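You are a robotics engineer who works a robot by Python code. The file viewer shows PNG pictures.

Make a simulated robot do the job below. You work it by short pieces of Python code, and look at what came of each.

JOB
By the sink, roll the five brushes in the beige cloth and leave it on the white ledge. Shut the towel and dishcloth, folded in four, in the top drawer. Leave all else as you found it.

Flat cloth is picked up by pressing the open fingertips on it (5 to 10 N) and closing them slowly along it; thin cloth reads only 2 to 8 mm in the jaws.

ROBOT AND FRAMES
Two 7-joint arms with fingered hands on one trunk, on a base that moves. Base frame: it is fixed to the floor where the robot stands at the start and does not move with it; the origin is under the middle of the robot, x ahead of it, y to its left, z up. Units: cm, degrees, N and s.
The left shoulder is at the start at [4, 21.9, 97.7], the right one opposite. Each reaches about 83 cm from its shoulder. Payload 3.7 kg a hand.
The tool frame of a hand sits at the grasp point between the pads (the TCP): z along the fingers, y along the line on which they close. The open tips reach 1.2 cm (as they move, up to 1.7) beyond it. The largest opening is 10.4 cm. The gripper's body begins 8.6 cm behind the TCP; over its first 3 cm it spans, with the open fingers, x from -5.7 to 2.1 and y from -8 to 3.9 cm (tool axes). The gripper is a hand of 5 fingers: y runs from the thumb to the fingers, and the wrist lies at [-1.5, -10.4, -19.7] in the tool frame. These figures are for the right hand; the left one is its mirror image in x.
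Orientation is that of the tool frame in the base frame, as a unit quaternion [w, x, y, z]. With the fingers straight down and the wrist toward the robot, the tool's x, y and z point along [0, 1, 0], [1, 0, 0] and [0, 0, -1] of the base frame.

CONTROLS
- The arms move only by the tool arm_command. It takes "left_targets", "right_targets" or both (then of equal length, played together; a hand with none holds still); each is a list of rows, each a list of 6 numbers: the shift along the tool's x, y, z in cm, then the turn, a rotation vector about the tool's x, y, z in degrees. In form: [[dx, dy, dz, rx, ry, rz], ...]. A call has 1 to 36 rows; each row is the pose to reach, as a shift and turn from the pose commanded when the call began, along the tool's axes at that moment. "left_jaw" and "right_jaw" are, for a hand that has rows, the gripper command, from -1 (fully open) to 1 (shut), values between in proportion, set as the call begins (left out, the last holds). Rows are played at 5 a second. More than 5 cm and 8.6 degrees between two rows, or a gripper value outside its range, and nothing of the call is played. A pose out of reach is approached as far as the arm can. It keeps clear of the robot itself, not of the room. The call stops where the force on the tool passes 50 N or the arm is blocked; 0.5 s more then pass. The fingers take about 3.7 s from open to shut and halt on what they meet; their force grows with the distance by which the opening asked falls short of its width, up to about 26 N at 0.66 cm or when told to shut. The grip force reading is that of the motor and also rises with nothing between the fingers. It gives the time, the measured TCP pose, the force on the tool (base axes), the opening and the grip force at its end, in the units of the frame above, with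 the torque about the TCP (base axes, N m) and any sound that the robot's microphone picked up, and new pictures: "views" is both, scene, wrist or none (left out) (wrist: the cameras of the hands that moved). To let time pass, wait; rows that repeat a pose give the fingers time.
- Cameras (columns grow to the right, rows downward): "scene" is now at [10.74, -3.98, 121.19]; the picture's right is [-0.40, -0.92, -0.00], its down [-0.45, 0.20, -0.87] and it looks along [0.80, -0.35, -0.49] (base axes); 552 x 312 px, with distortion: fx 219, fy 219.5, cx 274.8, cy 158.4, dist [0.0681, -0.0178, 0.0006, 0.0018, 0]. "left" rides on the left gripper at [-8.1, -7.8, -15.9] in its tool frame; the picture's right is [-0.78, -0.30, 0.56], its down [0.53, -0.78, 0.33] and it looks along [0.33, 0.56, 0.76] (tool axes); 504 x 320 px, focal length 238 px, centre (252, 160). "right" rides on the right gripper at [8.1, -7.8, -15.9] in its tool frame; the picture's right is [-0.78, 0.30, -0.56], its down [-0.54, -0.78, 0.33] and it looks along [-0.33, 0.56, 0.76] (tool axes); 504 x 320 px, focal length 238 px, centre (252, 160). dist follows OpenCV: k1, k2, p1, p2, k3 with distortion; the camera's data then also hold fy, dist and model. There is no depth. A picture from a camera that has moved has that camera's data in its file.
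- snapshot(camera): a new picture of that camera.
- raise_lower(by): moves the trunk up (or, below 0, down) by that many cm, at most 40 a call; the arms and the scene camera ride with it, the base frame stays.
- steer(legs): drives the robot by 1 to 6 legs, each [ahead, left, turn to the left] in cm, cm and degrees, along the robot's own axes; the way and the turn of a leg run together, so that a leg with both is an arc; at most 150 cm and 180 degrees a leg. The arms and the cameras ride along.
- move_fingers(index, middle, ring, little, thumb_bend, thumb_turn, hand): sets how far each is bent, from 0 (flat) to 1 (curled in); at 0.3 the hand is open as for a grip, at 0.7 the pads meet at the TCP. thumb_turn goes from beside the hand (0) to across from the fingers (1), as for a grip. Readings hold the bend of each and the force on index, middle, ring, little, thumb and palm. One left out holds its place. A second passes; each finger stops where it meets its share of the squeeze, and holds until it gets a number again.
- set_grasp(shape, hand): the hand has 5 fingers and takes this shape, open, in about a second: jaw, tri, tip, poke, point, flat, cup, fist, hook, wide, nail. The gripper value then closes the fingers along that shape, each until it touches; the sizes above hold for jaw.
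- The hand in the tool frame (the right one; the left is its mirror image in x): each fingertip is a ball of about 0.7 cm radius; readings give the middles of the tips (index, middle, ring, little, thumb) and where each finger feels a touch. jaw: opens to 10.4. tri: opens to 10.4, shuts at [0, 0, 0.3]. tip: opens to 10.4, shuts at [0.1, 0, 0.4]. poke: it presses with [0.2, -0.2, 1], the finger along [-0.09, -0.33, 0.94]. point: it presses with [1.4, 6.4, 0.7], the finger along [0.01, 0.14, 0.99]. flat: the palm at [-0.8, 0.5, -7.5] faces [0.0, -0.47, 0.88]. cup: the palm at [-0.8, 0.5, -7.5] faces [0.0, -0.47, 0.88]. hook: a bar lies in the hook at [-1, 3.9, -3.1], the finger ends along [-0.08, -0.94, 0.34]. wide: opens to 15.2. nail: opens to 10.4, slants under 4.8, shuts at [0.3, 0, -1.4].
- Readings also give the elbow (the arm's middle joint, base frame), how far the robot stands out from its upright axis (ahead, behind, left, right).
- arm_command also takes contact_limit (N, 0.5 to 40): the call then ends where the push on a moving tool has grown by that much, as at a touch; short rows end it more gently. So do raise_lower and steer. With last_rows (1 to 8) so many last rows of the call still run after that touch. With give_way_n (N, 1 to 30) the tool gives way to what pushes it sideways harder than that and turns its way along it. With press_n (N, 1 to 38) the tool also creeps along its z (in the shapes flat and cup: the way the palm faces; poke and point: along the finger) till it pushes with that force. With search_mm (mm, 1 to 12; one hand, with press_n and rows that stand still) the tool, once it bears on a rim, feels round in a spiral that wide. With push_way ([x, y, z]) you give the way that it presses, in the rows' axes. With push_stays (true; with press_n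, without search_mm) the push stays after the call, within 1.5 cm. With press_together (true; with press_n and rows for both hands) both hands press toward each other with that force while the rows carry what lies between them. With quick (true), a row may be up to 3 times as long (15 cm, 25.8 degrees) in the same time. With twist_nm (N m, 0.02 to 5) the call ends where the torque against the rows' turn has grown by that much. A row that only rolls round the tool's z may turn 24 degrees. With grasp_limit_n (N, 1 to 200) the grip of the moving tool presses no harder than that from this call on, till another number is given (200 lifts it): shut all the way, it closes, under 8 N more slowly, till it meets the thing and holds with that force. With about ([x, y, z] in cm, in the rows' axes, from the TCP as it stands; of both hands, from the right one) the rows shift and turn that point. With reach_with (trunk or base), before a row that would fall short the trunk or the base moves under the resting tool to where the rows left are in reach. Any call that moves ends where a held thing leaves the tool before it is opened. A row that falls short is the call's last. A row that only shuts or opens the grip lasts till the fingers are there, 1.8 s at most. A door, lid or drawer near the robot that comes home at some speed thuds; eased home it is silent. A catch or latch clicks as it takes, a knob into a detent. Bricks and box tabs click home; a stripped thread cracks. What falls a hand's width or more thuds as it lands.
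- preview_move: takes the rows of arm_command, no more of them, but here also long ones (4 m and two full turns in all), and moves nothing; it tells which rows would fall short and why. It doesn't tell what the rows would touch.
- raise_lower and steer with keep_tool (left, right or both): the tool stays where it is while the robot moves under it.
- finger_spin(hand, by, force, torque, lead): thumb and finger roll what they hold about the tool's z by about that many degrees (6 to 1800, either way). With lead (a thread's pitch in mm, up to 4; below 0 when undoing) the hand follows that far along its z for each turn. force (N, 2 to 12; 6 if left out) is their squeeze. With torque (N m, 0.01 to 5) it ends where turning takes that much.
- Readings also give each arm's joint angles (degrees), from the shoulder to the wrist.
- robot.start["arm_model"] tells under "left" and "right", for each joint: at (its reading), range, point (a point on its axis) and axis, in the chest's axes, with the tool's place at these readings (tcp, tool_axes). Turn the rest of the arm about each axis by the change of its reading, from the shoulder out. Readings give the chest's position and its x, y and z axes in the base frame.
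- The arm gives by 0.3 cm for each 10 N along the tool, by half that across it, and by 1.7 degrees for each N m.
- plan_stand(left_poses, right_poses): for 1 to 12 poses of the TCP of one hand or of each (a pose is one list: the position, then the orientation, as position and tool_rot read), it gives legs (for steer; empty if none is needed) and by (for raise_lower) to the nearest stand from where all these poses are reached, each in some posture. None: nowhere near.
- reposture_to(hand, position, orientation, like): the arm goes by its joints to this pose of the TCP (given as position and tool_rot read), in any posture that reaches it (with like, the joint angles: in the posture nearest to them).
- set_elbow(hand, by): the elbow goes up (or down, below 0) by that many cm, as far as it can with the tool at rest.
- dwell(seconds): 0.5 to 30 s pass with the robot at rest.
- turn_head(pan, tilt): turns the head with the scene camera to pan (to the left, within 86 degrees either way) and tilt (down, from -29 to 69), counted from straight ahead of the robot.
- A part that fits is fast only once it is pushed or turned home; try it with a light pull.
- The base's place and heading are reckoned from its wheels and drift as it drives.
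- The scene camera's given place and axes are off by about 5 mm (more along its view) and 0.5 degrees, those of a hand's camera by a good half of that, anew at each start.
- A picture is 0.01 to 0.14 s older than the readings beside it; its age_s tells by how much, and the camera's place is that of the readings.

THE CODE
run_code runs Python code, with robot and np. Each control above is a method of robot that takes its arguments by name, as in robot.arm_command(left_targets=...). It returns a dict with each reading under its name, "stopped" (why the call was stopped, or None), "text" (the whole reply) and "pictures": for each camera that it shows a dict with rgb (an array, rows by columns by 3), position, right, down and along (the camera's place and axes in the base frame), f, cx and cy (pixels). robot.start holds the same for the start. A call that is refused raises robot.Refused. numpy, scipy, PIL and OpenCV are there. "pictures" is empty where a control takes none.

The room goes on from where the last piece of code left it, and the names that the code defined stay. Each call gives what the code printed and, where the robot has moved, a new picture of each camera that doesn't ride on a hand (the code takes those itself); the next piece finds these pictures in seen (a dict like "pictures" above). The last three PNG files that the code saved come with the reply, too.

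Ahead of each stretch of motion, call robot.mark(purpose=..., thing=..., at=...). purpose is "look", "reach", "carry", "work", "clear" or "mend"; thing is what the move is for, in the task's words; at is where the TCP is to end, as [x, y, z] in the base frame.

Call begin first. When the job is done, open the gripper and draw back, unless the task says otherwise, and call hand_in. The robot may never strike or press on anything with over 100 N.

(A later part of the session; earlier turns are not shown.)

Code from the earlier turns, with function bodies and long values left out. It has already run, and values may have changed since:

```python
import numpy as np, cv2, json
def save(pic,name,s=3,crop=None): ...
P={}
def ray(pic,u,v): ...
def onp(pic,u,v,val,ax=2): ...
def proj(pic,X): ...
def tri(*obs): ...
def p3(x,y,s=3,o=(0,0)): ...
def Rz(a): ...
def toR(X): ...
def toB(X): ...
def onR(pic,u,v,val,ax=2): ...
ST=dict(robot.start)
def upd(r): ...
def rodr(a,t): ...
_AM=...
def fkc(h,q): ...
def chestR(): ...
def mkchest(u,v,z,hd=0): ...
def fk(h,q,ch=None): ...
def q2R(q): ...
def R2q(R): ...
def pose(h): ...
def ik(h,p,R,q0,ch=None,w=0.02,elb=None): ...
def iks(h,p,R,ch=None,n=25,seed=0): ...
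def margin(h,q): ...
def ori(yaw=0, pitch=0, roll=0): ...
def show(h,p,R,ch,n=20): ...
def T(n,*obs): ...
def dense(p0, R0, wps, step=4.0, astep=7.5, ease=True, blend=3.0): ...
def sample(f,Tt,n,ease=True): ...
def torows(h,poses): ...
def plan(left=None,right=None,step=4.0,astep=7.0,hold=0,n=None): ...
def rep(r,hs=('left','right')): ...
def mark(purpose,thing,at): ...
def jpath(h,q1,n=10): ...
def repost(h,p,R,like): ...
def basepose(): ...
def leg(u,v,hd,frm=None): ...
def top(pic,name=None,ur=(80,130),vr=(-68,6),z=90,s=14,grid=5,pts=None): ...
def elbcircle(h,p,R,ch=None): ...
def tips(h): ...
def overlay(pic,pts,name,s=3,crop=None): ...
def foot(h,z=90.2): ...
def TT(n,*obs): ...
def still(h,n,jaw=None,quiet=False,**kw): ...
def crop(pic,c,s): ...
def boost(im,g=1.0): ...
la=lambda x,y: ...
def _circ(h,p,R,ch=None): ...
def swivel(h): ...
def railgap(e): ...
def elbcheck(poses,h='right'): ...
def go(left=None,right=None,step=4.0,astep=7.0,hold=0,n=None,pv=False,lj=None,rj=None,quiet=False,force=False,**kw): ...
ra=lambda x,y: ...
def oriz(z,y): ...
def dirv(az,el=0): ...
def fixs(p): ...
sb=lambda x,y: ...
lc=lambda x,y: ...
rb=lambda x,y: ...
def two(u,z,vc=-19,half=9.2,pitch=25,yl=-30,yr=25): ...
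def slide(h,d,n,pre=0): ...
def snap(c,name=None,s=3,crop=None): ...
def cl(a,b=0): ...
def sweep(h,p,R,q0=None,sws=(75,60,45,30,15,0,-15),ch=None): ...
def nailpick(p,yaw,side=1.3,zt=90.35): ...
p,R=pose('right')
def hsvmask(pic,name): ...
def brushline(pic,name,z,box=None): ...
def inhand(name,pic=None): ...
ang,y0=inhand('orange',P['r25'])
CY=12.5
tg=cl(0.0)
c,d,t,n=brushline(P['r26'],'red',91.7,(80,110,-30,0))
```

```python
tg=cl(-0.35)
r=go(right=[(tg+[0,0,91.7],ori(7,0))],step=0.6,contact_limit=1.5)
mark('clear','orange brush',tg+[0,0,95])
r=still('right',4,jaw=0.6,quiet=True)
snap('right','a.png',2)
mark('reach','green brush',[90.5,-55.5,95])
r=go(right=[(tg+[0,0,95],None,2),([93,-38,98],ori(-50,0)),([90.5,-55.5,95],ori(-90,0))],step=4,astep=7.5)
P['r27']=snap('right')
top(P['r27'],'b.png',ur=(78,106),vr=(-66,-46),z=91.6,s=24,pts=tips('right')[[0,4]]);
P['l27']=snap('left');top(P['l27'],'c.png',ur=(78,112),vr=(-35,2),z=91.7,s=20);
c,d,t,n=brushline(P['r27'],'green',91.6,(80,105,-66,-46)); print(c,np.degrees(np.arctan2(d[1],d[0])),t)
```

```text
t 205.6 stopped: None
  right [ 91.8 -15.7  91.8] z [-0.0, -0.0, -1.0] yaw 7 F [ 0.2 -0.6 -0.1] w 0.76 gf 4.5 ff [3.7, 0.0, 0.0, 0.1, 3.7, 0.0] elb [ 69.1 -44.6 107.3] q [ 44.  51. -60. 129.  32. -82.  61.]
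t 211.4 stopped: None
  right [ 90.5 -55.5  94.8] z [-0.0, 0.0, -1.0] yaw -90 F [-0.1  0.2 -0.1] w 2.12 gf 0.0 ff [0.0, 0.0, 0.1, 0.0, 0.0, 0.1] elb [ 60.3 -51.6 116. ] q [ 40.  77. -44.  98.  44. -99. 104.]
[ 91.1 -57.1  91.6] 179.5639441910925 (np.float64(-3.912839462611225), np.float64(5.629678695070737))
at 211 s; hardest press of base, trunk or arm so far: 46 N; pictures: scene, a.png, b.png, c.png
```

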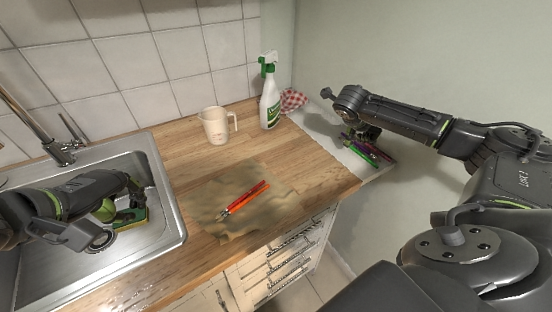

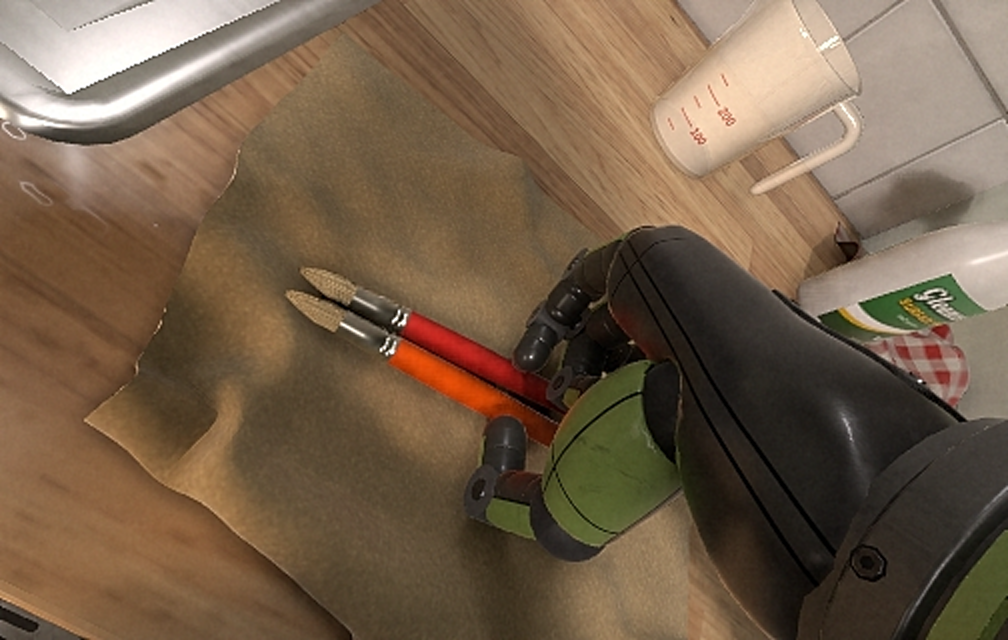

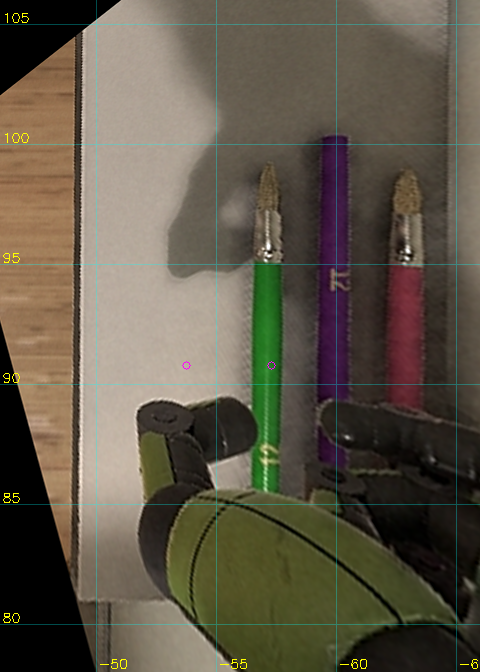

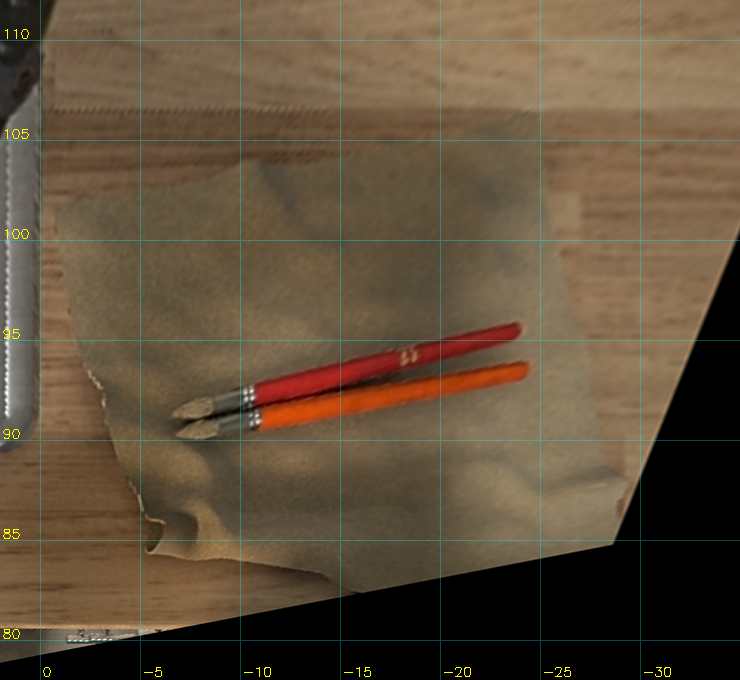

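```python
def nailpick(p,yaw,side=1.3,zt=90.3,h1=0.8):
    R=ori(yaw,0); y=R[:,1]; p=np.array([p[0],p[1],0.])-0.45*y
    r=go(right=[(p+[0,0,zt+2.0],R,2.0),(p+[0,0,zt+h1],R,0.7),(p-side*y+[0,0,zt+0.35],R,0.7),(p-side*y+[0,0,zt-0.6],R,0.5)],contact_limit=2.5)
    if np.linalg.norm((pose('right')[0]-(p-side*y))[:2])>0.4: print('stopped early'); return None
    r=still('right',2,press_n=3,quiet=True)
    r=still('right',5,jaw=1,grasp_limit_n=5,press_n=3)
    return r
mark('reach','green brush',[90.3,-54.4,90.3])
ok=nailpick([90.1,-57.1],-90,side=2.3)
if ok:
    p,R=pose('right')
    mark('carry','green brush',p+[0,0,4])
    r=go(right=[(p+[0,0,4],R)],step=0.9)
P['r28']=snap('right','b.png',2);
top(P['r28'],'c.png',ur=(78,106),vr=(-66,-46),z=91.6,s=24);
inhand('green',P['r28'])
```

```text
t 215.0 stopped: stopped in row 10 (right hand): the force on the tool changed by as much as was asked; the commanded pose now lies on the row's line, as far along as the tool got
  right [ 90.1 -54.4  90.1] z [0.0, 0.0, -1.0] yaw -90 F [-0.2  0.2  1. ] w 2.06 gf 0.0 ff [1.0, 0.1, 0.0, 0.1, 0.0, 0.0] elb [ 60.3 -51.3 114.6] q [ 35.  75. -46.  98.  41. -94. 110.]
t 217.6 stopped: None
  right [ 90.1 -54.3  90.1] z [0.0, -0.0, -1.0] yaw -90 F [ 0.7 -0.3  2.4] w 0.8 gf 5.4 ff [5.4, 0.0, 0.0, 0.1, 3.8, 0.0] elb [ 60.4 -51.3 114.5] q [ 35.  75. -46.  98.  41. -94. 110.]
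t 219.1 stopped: None
  right [ 90.1 -54.4  94. ] z [0.0, -0.0, -1.0] yaw -90 F [-0.   0.2 -0.2] w 0.64 gf 5.0 ff [3.9, 0.0, 0.1, 0.1, 3.8, 0.1] elb [ 60.1 -51.6 115.8] q [ 38.  77. -44. 100.  44. -99. 107.]
green in hand: turned 8.1 y at pinch -0.19 handle x from -2.2 to 4.5 852
at 219 s; hardest press of base, trunk or arm so far: 46 N; pictures: scene, b.png, c.png
```

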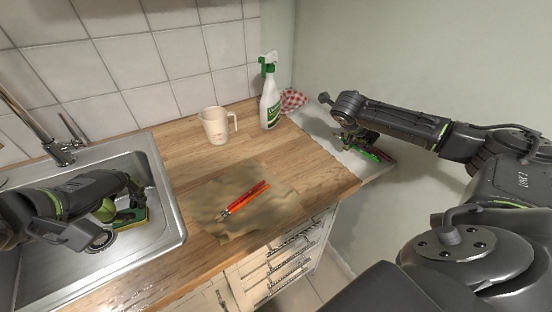

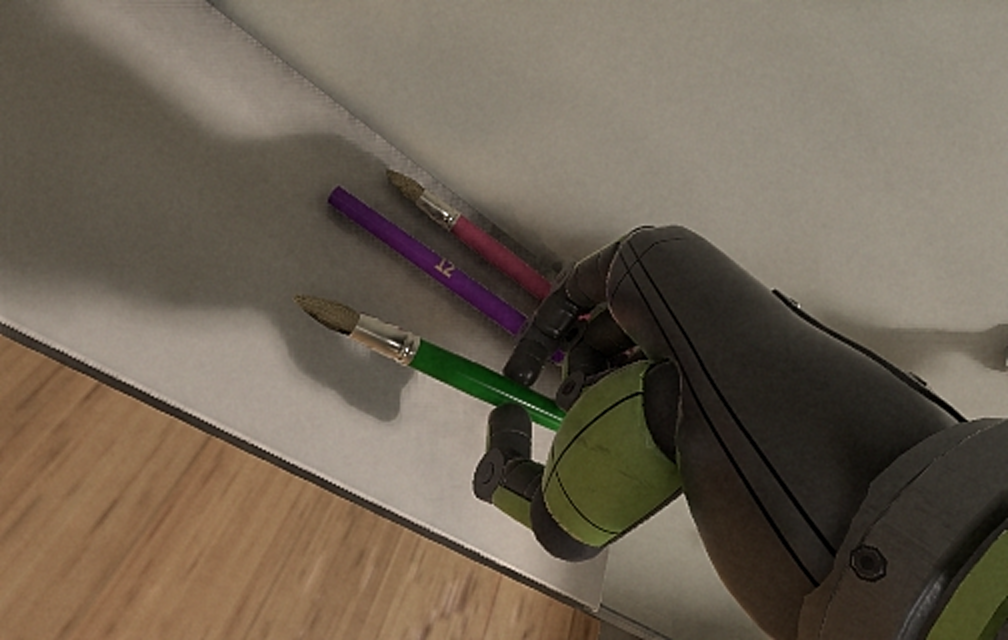

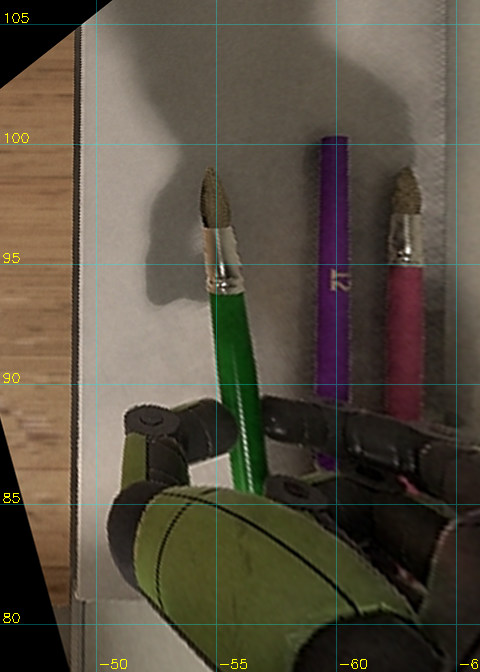

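```python
tg=cl(-1.55,-0.1)
mark('carry','green brush',tg+[0,0,91.7])
r=go(right=[([91,-40,96],ori(-55,0)),(tg+[-.5,-2,94.5],ori(0,0)),(tg+[0,0,93],ori(3,0),1.5)],step=3,astep=7)
ang,y0=inhand('green')
r=go(right=[(tg+[-y0,0,91.7],ori(10.5-ang,0))],step=0.6,contact_limit=1.5)
mark('clear','green brush',tg+[0,0,95])
r=still('right',4,jaw=0.6,quiet=True)
snap('right','a.png',2)
mark('reach','purple brush',[91.5,-56.5,95])
r=go(right=[(tg+[0,0,95],None,2),([93,-38,98],ori(-50,0)),([91.5,-56.5,95],ori(-90,0))],step=4,astep=7.5)
P['r29']=snap('right')
top(P['r29'],'b.png',ur=(78,106),vr=(-68,-46),z=91.6,s=24,pts=tips('right')[[0,4]]);
P['l29']=snap('left');top(P['l29'],'c.png',ur=(78,112),vr=(-35,2),z=91.7,s=20);
for nme in('purple','pink'):
    c,d,t,n=brushline(P['r29'],nme,91.6,(80,105,-66,-46)); print(c,np.degrees(np.arctan2(d[1],d[0])),t)
```

```text
t 223.3 stopped: None
  right [ 90.9 -16.1  93.2] z [0.0, 0.01, -1.0] yaw 3 F [ 0.2 -0.7 -0.1] w 0.6 gf 5.2 ff [4.3, 0.0, 0.0, 0.1, 4.4, 0.1] elb [ 69.2 -44.7 107.3] q [ 44.  51. -58. 133.  32. -87.  66.]
green in hand: turned 6.4 y at pinch -0.03 handle x from -2.1 to 4.4 950
t 224.5 stopped: None
  right [ 90.8 -16.   91.7] z [-0.0, -0.0, -1.0] yaw 4 F [0. 0. 0.] w 0.6 gf 5.2 ff [4.4, 0.1, 0.1, 0.1, 4.4, 0.0] elb [ 68.8 -44.7 106.9] q [ 43.  51. -60. 132.  30. -85.  64.]
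t 230.2 stopped: None
  right [ 91.6 -56.6  95. ] z [0.0, -0.0, -1.0] yaw -90 F [-0.1 -0.3 -0.4] w 2.0 gf 0.0 ff [0.1, 0.0, 0.1, 0.0, 0.0, 0.0] elb [ 61.  -51.3 115.3] q [ 40.  75. -42.  94.  42. -98. 102.]
[ 94.3 -59.9  91.6] 179.2823910528738 (np.float64(-5.982230911929729), np.float64(7.726503929525097))
[ 92.4 -62.9  91.6] 178.1360455144143 (np.float64(-2.2061529506120174), np.float64(4.687732800445505))
at 230 s; hardest press of base, trunk or arm so far: 46 N; pictures: scene, a.png, b.png, c.png
```

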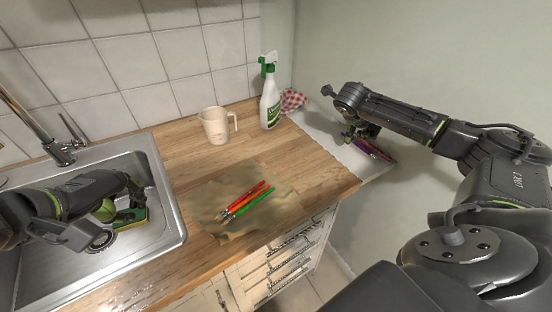

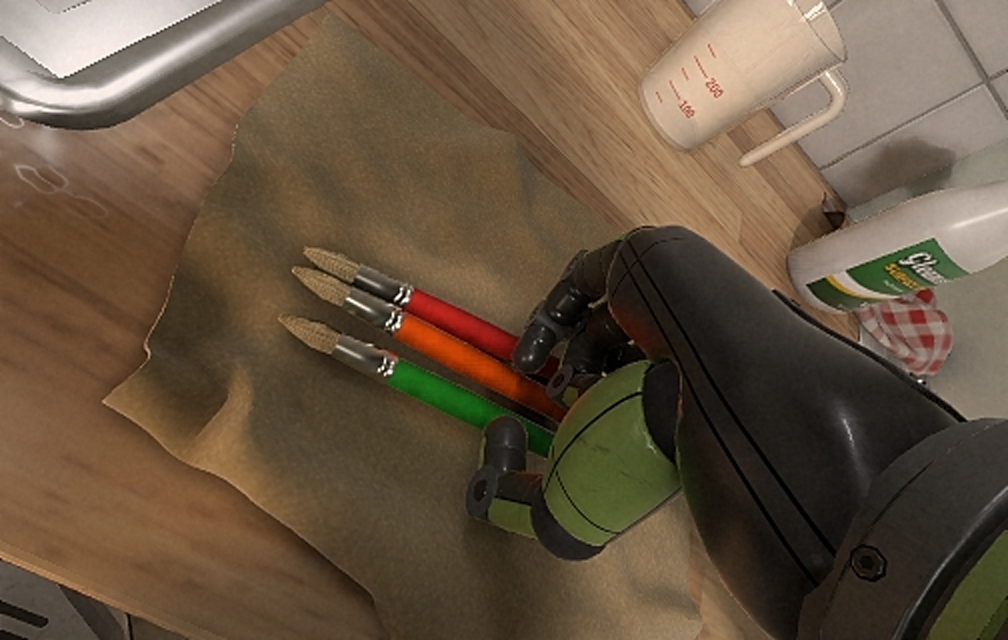

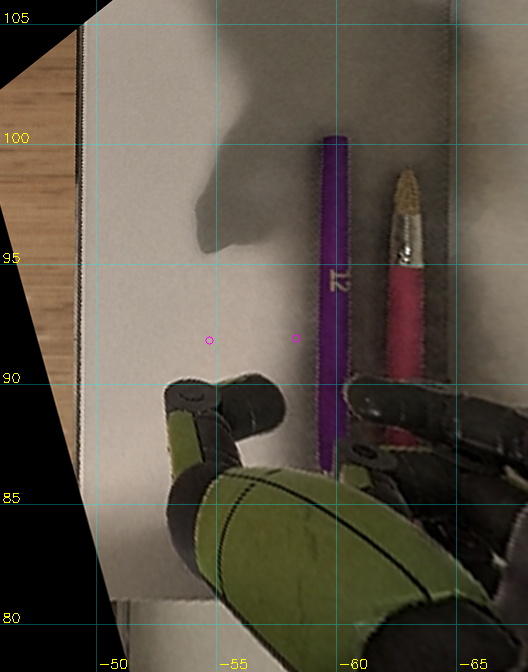

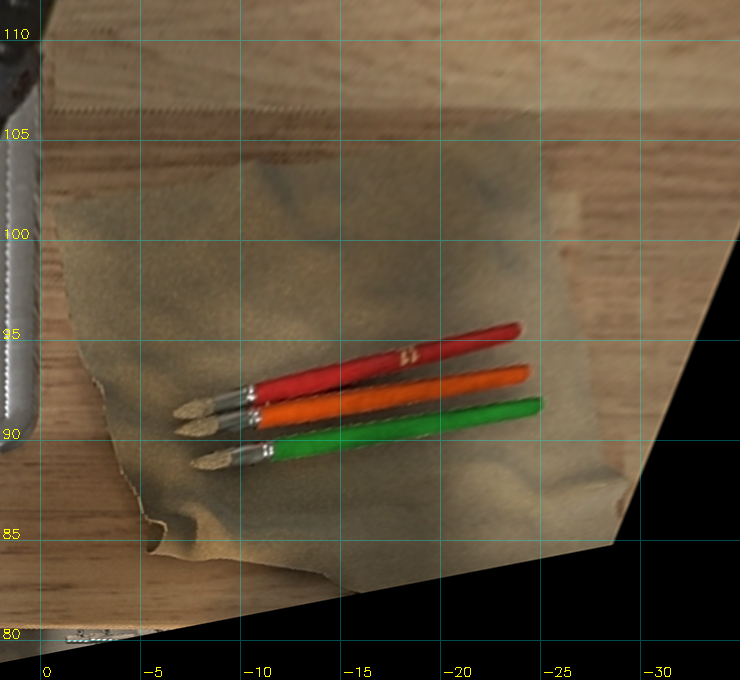

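```python
mark('work','purple brush',[90.3,-55,92.5])
r=upd(robot.set_grasp(shape='point',hand='right')); print(ST['right_fingertips'])
tipo=np.array(ST['right_fingertips'][0])
RP=ori(-90,6)
def tp(u,v,z,R=None): 
    R=RP if R is None else R
    return np.array([u,v,z])-R@tipo
for q in ST['right_fingertips']: print(tp(91.7,-61.4,91.85)+RP@q)
go(right=[(tp(91.7,-61.4,94),RP)],step=2)
P['r30']=snap('right'); t=tips('right')[0]
overlay(P['r30'],[t,[t[0],t[1],91.6]],'a.png',4,(150,80,380,290))
```

```text
[[1.42, 6.36, 0.02], [-0.85, -0.84, -5.38], [-2.48, -0.98, -6.09], [-3.79, -0.96, -6.2], [1.93, 3.17, -2.73]]
[ 91.7 -61.4  91.8]
[ 89.4 -53.7  96.5]
[ 87.8 -53.5  97.2]
[ 86.5 -53.5  97.3]
[ 92.2 -57.9  94.3]
t 233.3 stopped: None
  right [ 90.3 -55.   93.4] z [0.0, -0.1, -0.99] yaw -90 F [0.4 0.5 0. ] w 0.0 gf 0.1 ff [0.0, 0.1, 0.1, 0.0, 0.0, 0.0] elb [ 60.6 -51.2 114.7] q [  37.   75.  -44.  100.   36. -101.  108.]
at 233 s; hardest press of base, trunk or arm so far: 46 N; pictures: scene, a.png
```

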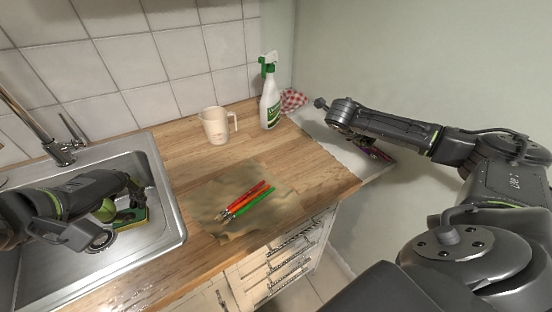

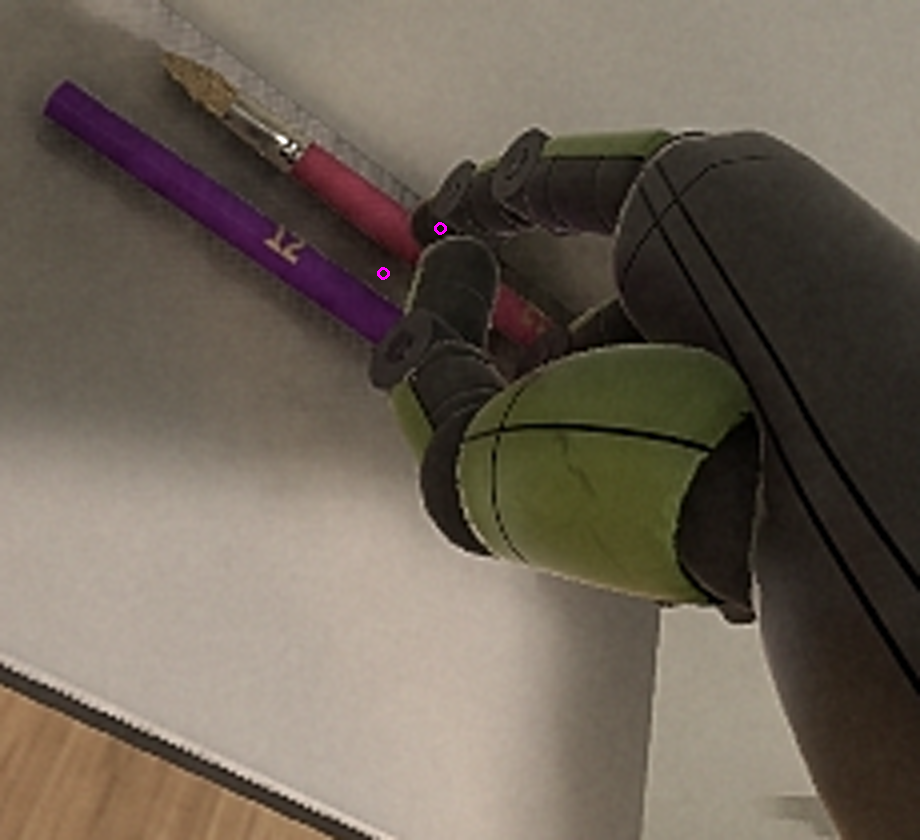

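```python
r=go(right=[(tp(91.7,-61.35,92.0),RP,0.8),(tp(91.7,-53.6,91.95),RP,1.0)],contact_limit=4)
mark('work','pink brush',tp(90.2,-63.7,93.3))
r=go(right=[(tp(91.5,-54.3,94),RP,1.5),(tp(90.2,-62.8,94),RP,2.5),(tp(90.2,-63.6,93.4),RP,0.6)])
P['r30']=snap('right'); t=tips('right')[0]
overlay(P['r30'],[t,[t[0],t[1],91.6]],'a.png',4,(110,80,380,320))
top(P['r30'],'b.png',ur=(78,106),vr=(-68,-46),z=91.6,s=24,pts=[t]);
```

```text
t 237.6 stopped: None
  right [ 90.3 -47.3  91.3] z [-0.0, -0.11, -0.99] yaw -90 F [-0.   0.1  0.2] w 0.0 gf 0.0 ff [0.5, 0.1, 0.1, 0.0, 0.1, 0.0] elb [ 63.4 -49.5 111.4] q [  38.   66.  -48.  107.   32. -112.  117.]
t 240.0 stopped: None
  right [ 88.8 -57.3  92.7] z [-0.0, -0.1, -0.99] yaw -90 F [0.6 0.4 0.1] w 9.6 gf 0.0 ff [0.0, 0.0, 0.0, 0.0, 0.0, 0.0] elb [ 59.  -51.9 116.1] q [ 34.  78. -44. 100.  38. -96. 109.]
at 240 s; hardest press of base, trunk or arm so far: 46 N; pictures: scene, a.png, b.png
```

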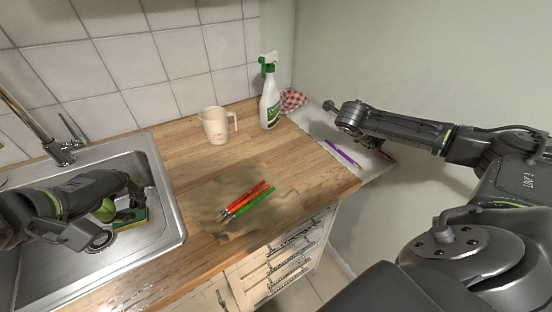

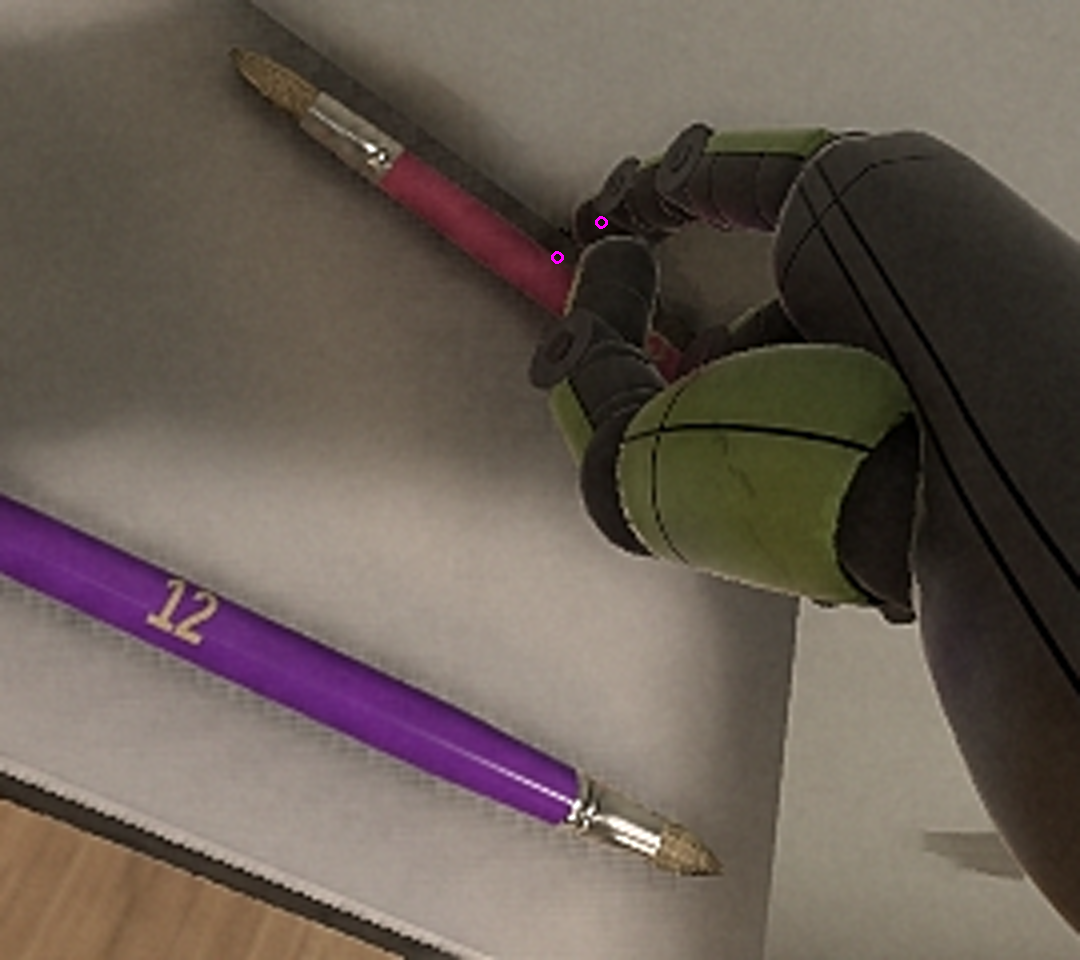

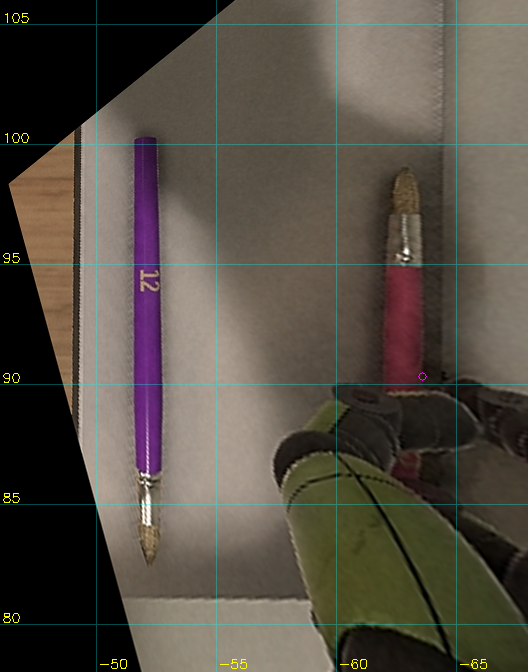

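```python
r=go(right=[(tp(90.2,-63.9,93.0),RP,0.4),(tp(90.2,-63.85,92.35),RP,0.4),(tp(90.2,-63.3,92.05),RP,0.5),(tp(90.2,-58.3,91.95),RP,1.0)],contact_limit=4)
mark('reach','purple brush',[91.7,-51.6,94])
r=go(right=[(tp(90.2,-58.8,94.3),RP,1.5),([91.6,-51.6,94.5],ori(-90,0))],step=2)
upd(robot.set_grasp(shape='nail',hand='right'))
r=still('right',5,jaw=0.58,quiet=True)
P['r31']=snap('right','a.png',2)
for nme in('purple','pink'):
    c,d,t,n=brushline(P['r31'],nme,91.6,(80,105,-66,-46)); print(c,np.degrees(np.arctan2(d[1],d[0])),t)
```

```text
t 243.5 stopped: None
  right [ 88.8 -52.   91.3] z [0.0, -0.11, -0.99] yaw -90 F [ 0.1  0.  -0.2] w 9.6 gf 0.1 ff [0.1, 0.0, 0.0, 0.0, 0.0, 0.0] elb [ 60.4 -51.1 113.7] q [  33.   74.  -45.  106.   35. -104.  115.]
t 244.9 stopped: None
  right [ 91.6 -51.6  94.5] z [-0.0, 0.01, -1.0] yaw -90 F [ 0.1 -0.1  0. ] w 9.6 gf 0.0 ff [0.0, 0.1, 0.0, 0.0, 0.0, 0.0] elb [ 62.2 -50.7 114.1] q [  41.   72.  -43.  100.   42. -105.  108.]
[ 94.7 -52.1  91.6] -178.98800457768616 (np.float64(-5.548398607466146), np.float64(7.883516052949755))
[ 92.9 -56.5  91.6] -169.89187578120126 (np.float64(-1.8223246618790927), np.float64(2.2309616960980225))
at 249 s; hardest press of base, trunk or arm so far: 46 N; pictures: scene, a.png
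```

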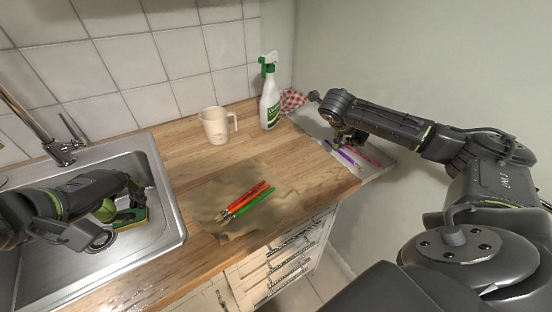

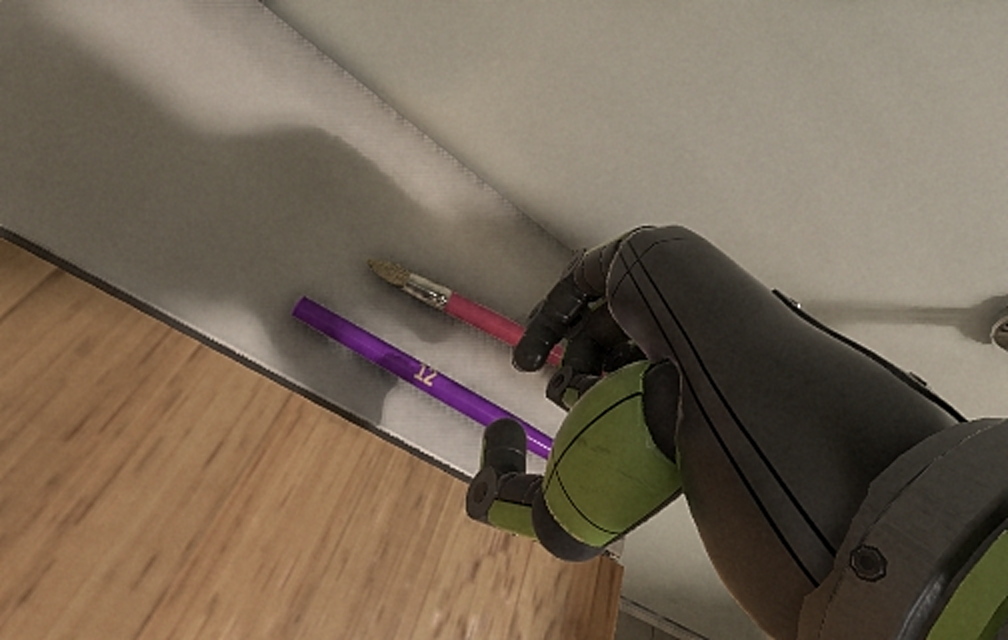

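```python
ok=nailpick([91.2,-52.15],-89,side=0.7)
p,R=pose('right')
mark('carry','purple brush',cl(0.4)+[0,0,91.8])
r=go(right=[(p+[0,0,3],R)],step=0.9,quiet=True)
ang,y0=inhand('purple')
L_={}
for nme in('red','orange','green'):
    c,d,t,n=brushline(P['l29'],nme,91.75,(80,110,-30,0)); d=d*np.sign(d[1]); a=(Rz(-np.radians(CY))@(c-cl(0))); az=np.degrees(np.arctan2(d[1],d[0]))-90
    L_[nme]=(a[0]+a[1]*np.tan(np.radians(az-CY)),az); print(nme,L_[nme])
tg=cl((L_['red'][0]+L_['orange'][0])/2,-0.3); az=(L_['red'][1]+L_['orange'][1])/2
r=go(right=[([91,-40,96],ori(-55,0)),(tg+[-.5,-2,95],ori(az-ang-3,0)),(tg+[0,0,93.3],ori(az-ang,0),1.5)],step=3,astep=7)
P['r32']=snap('right','a.png',2); ang,y0=inhand('purple',P['r32'])
snap('left','b.png',4,(320,40,450,180));
```

```text
t 251.4 stopped: stopped in row 7 (right hand): the force on the tool changed by as much as was asked; the commanded pose now lies on the row's line, as far along as the tool got
  right [ 91.2 -51.   90.2] z [0.0, -0.0, -1.0] yaw -89 F [ 0.  -0.2  0. ] w 2.16 gf 0.0 ff [0.0, 0.0, 0.1, 0.0, 0.0, 0.1] elb [ 61.7 -50.5 112.8] q [  36.   70.  -45.  100.   38. -100.  111.]
t 254.4 stopped: None
  right [ 91.2 -51.   90.1] z [0.0, -0.0, -1.0] yaw -89 F [-0.1 -1.   2.7] w 0.8 gf 4.7 ff [5.9, 0.0, 0.0, 0.1, 3.5, 0.0] elb [ 61.7 -50.5 112.8] q [  36.   70.  -45.  100.   38. -100.  111.]
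purple in hand: turned 1.8 y at pinch -0.15 handle x from -2.1 to 9.2 1705
red (np.float64(1.0822296941370089), np.float64(13.99981927584355))
orange (np.float64(-0.3814039998985179), np.float64(9.560371941446306))
green (np.float64(-2.083132624586056), np.float64(9.597380809785335))
t 259.9 stopped: None
  right [ 92.6 -15.8  93.4] z [-0.0, 0.01, -1.0] yaw 10 F [ 0.  -0.1  0. ] w 0.6 gf 4.8 ff [4.2, 0.1, 0.0, 0.0, 4.2, 0.0] elb [ 69.2 -44.7 107.4] q [ 44.  51. -56. 129.  36. -82.  55.]
purple in hand: turned 0.5 y at pinch -0.04 handle x from -1.9 to 8.9 1731
at 260 s; hardest press of base, trunk or arm so far: 46 N; pictures: scene, a.png, b.png
```

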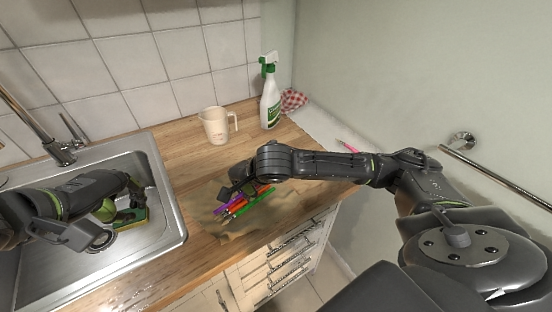

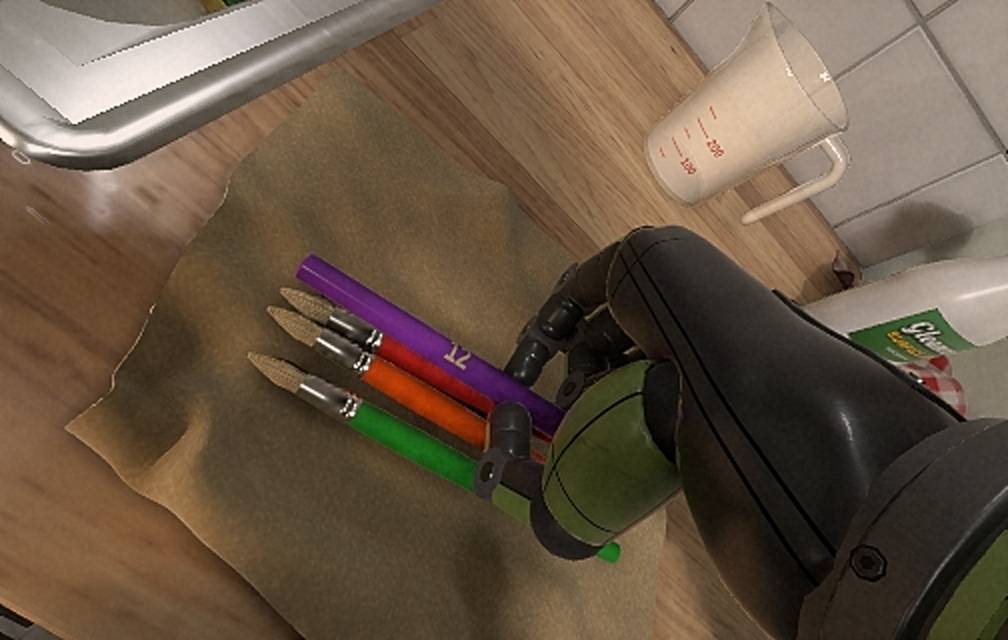

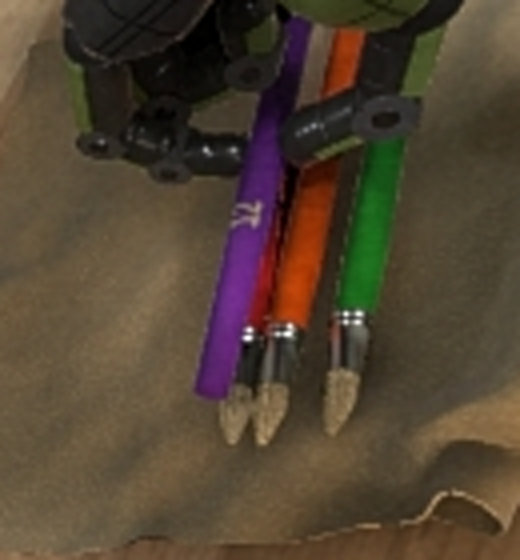

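```python
def rowpos(pic,names,z=91.75):
    o={}
    for nme in names:
        c,d,t,n=brushline(pic,nme,z,(80,110,-30,0)); d=d*np.sign(d[1]); a=(Rz(-np.radians(CY))@(c-cl(0))); az=np.degrees(np.arctan2(d[1],d[0]))-90
        o[nme]=(round(float(a[0]+a[1]*np.tan(np.radians(az-CY))),2),round(float(az),1),round(float(a[0]),2),round(float(a[1]),1))
    print(o); return o
o=rowpos(P['r32'],('orange','green'))
off=np.clip(np.mean([o[k][2]-(L_[k][0]-o[k][3]*np.tan(np.radians(L_[k][1]-CY))) for k in o]),-.5,.5); print(off)
tg=cl((L_['red'][0]+L_['orange'][0])/2+off-y0,-0.3)
r=go(right=[(tg+[0,0,91.72],ori(az-ang,0))],step=0.5,contact_limit=1.2)
mark('clear','purple brush',tg+[0,0,95])
r=still('right',4,jaw=0.6,quiet=True)
snap('right','a.png',2)
mark('reach','pink brush',[90.5,-55.5,94.5])
r=go(right=[(tg+[0,0,95],None,2),([93,-38,98],ori(-50,0)),([90.5,-55.5,94.5],ori(-84,0))],step=4,astep=7.5)
P['r33']=snap('right')
top(P['r33'],'b.png',ur=(78,106),vr=(-68,-46),z=91.6,s=24,pts=tips('right')[[0,4]]);
P['l33']=snap('left');top(P['l33'],'c.png',ur=(78,112),vr=(-35,2),z=91.7,s=20);
c,d,t,n=brushline(P['r33'],'pink',91.6,(80,105,-66,-46)); print(c,np.degrees(np.arctan2(d[1],d[0])),t)
```

```text
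{'orange': (-0.56, 9.1, -0.44, 1.9), 'green': (-2.29, 9.2, -2.23, 1.1)}
-0.17940238415383178
t 261.5 stopped: None
  right [ 92.5 -15.9  91.7] z [0.0, -0.0, -1.0] yaw 11 F [-0.4 -0.6 -0.4] w 0.68 gf 5.1 ff [4.5, 0.0, 0.0, 0.0, 4.5, 0.0] elb [ 68.7 -45.  107.3] q [ 43.  52. -58. 128.  34. -78.  55.]
t 267.5 stopped: None
  right [ 90.6 -55.4  94.5] z [-0.0, 0.0, -1.0] yaw -84 F [ 0.1 -0.1  0. ] w 2.1 gf 0.0 ff [0.0, 0.0, 0.0, 0.1, 0.0, 0.0] elb [ 59.3 -51.8 116.2] q [ 35.  78. -40. 100.  44. -94. 100.]
[ 91.  -56.7  91.6] -171.97997573764678 (np.float64(-3.73562239866212), np.float64(5.091812898866107))
at 268 s; hardest press of base, trunk or arm so far: 46 N; pictures: scene, a.png, b.png, c.png
```

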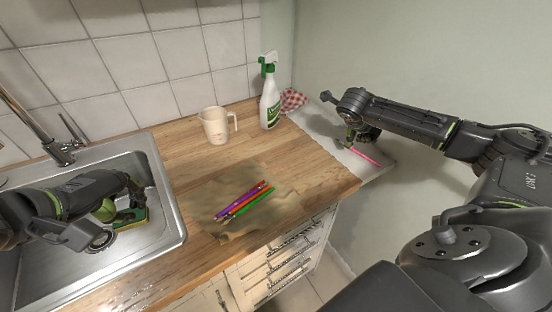

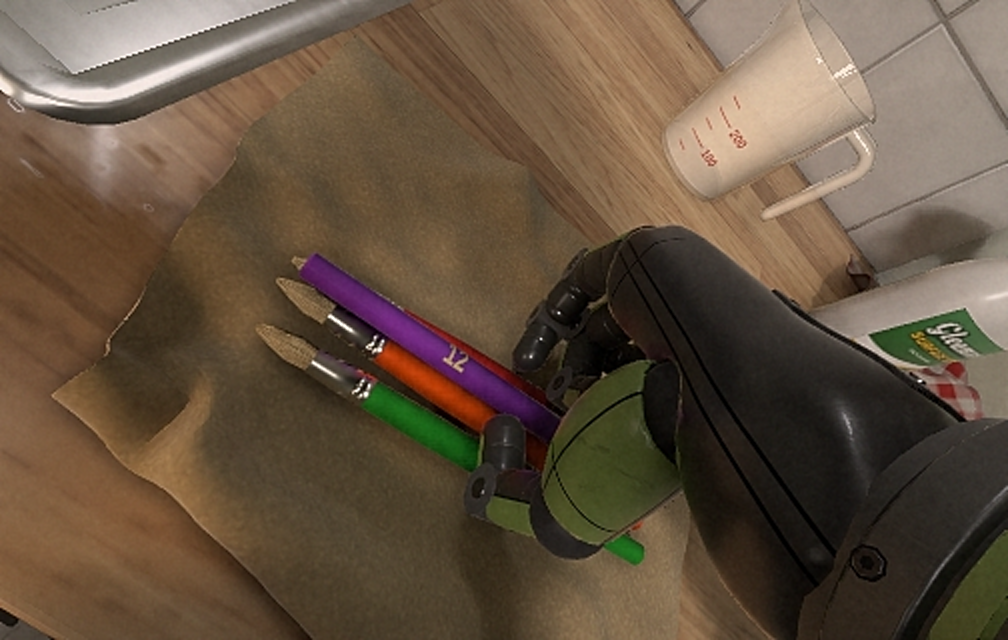

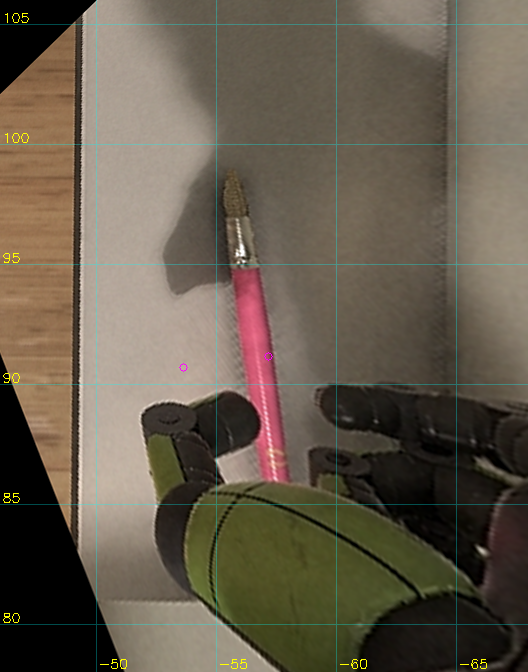

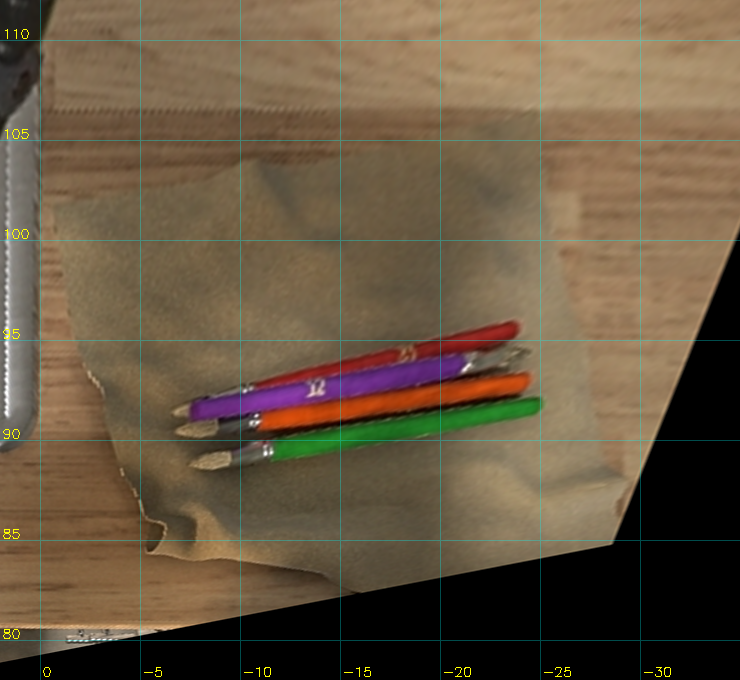

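```python
mark('reach','pink brush',[90,-55.8,90.3])
ok=nailpick([89.95,-56.85],-82,side=0.7)
p,R=pose('right')
mark('carry','pink brush',cl(-1.45)+[0,0,92.5])
r=go(right=[(p+[0,0,3],R)],step=0.9,quiet=True)
ang,y0=inhand('pink')
o=rowpos(P['l33'],('orange','green'))
am=(o['orange'][0]+o['green'][0])/2+off
tg=cl(am,-0.1)
r=go(right=[([91,-40,96],ori(-50,0)),(tg+[-.5,-2,95.5],ori(9.3-ang-3,0)),(tg+[0,0,93.8],ori(9.3-ang,0),1.5)],step=3,astep=7)
P['r34']=snap('right','a.png',2); ang,y0=inhand('pink',P['r34'])
snap('left','b.png',4,(320,40,450,180));
```

```text
t 270.5 stopped: stopped in row 8 (right hand): the force on the tool changed by as much as was asked; the commanded pose now lies on the row's line, as far along as the tool got
  right [ 89.7 -55.7  90.1] z [-0.0, -0.0, -1.0] yaw -82 F [ 0.  -0.2  0.3] w 2.16 gf 0.2 ff [0.3, 0.0, 0.0, 0.1, 0.1, 0.0] elb [ 58.6 -51.8 115.8] q [ 29.  79. -42.  99.  41. -87. 103.]
t 272.9 stopped: None
  right [ 89.8 -55.7  90. ] z [-0.0, -0.0, -1.0] yaw -82 F [-0.5 -0.6  2.3] w 0.9 gf 4.9 ff [5.2, 0.1, 0.1, 0.0, 2.9, 0.0] elb [ 58.6 -51.8 115.7] q [ 29.  78. -42.  99.  41. -87. 103.]
pink in hand: turned 7.1 y at pinch -0.06 handle x from -2.0 to 4.7 969
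{'orange': (-0.76, 9.2, -0.84, -1.4), 'green': (-2.08, 9.7, -2.15, -1.5)}
t 278.6 stopped: None
  right [ 90.6 -16.   93.6] z [0.0, 0.0, -1.0] yaw 2 F [-0.2 -0.   0. ] w 0.84 gf 5.2 ff [3.1, 0.1, 0.1, 0.0, 3.1, 0.1] elb [ 69.1 -44.3 106.5] q [ 43.  50. -56. 134.  31. -90.  64.]
pink in hand: turned 8.5 y at pinch 0.12 handle x from -2.2 to 4.6 1102
at 279 s; hardest press of base, trunk or arm so far: 46 N; pictures: scene, a.png, b.png
```

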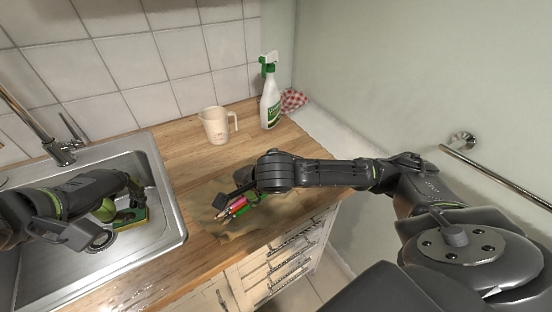

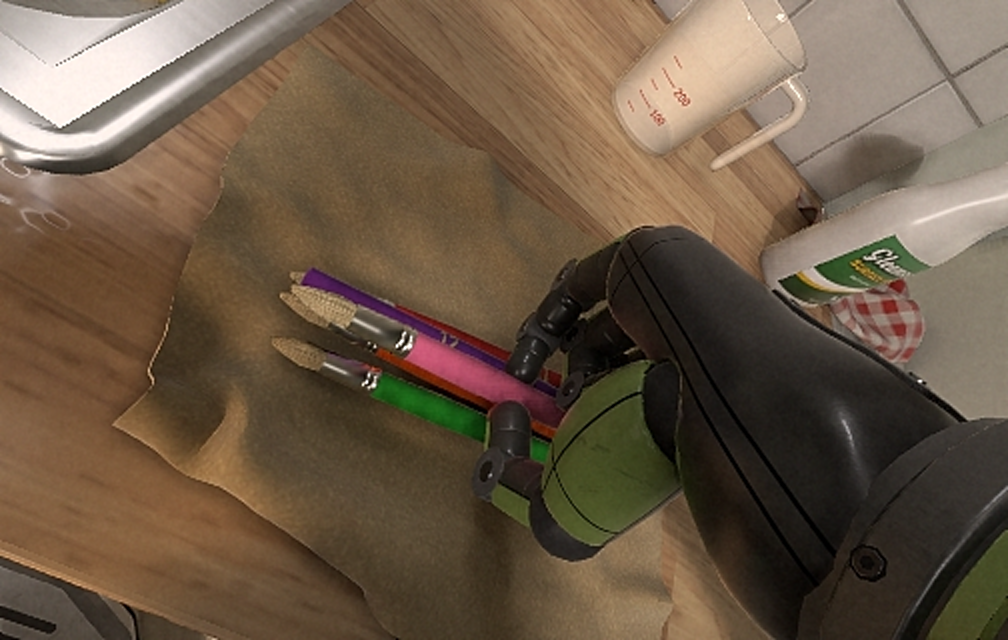

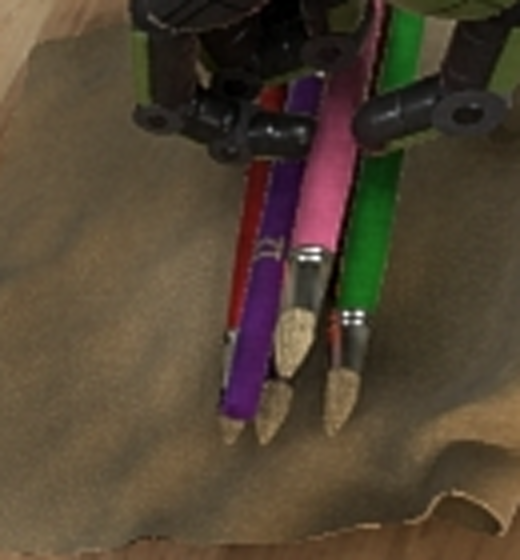

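```python
tg=cl(am+0.15-y0,0.0)
r=go(right=[(tg+[0,0,92.35],ori(9.5-ang,8))],step=0.5,astep=3,contact_limit=1.0)
mark('clear','pink brush',tg+[0,0,96])
r=still('right',4,jaw=0.6,quiet=True)
r=go(right=[(tg+[0,0,96],None,2),([87,-27,101],ori(25,5))],step=3)
P['r35']=snap('right','a.png',2)
P['l35']=snap('left');top(P['l35'],'c.png',ur=(78,112),vr=(-35,2),z=91.7,s=20);
top(P['r35'],'b.png',ur=(76,112),vr=(-35,2),z=91.3,s=24);
```

```text
t 280.1 stopped: stopped in row 4 (right hand): the force on the tool changed by as much as was asked; the commanded pose now lies on the row's line, as far along as the tool got
  right [ 90.7 -15.9  92.5] z [0.12, 0.0, -0.99] yaw 1 F [-0.1 -0.   0.4] w 0.84 gf 5.2 ff [3.1, 0.0, 0.0, 0.0, 3.1, 0.1] elb [ 67.5 -44.6 105.5] q [ 38.  51. -58. 136.  19. -87.  68.]
t 284.0 stopped: None
  right [ 87.  -26.9 101. ] z [0.08, 0.04, -1.0] yaw 25 F [-0.2 -0.2  0.1] w 2.08 gf 0.1 ff [0.1, 0.0, 0.1, 0.0, 0.1, 0.1] elb [ 54.7 -52.7 122.6] q [ 38.  93. -44. 137.  68. -46.  29.]
at 284 s; hardest press of base, trunk or arm so far: 46 N; pictures: scene, a.png, c.png, b.png
```

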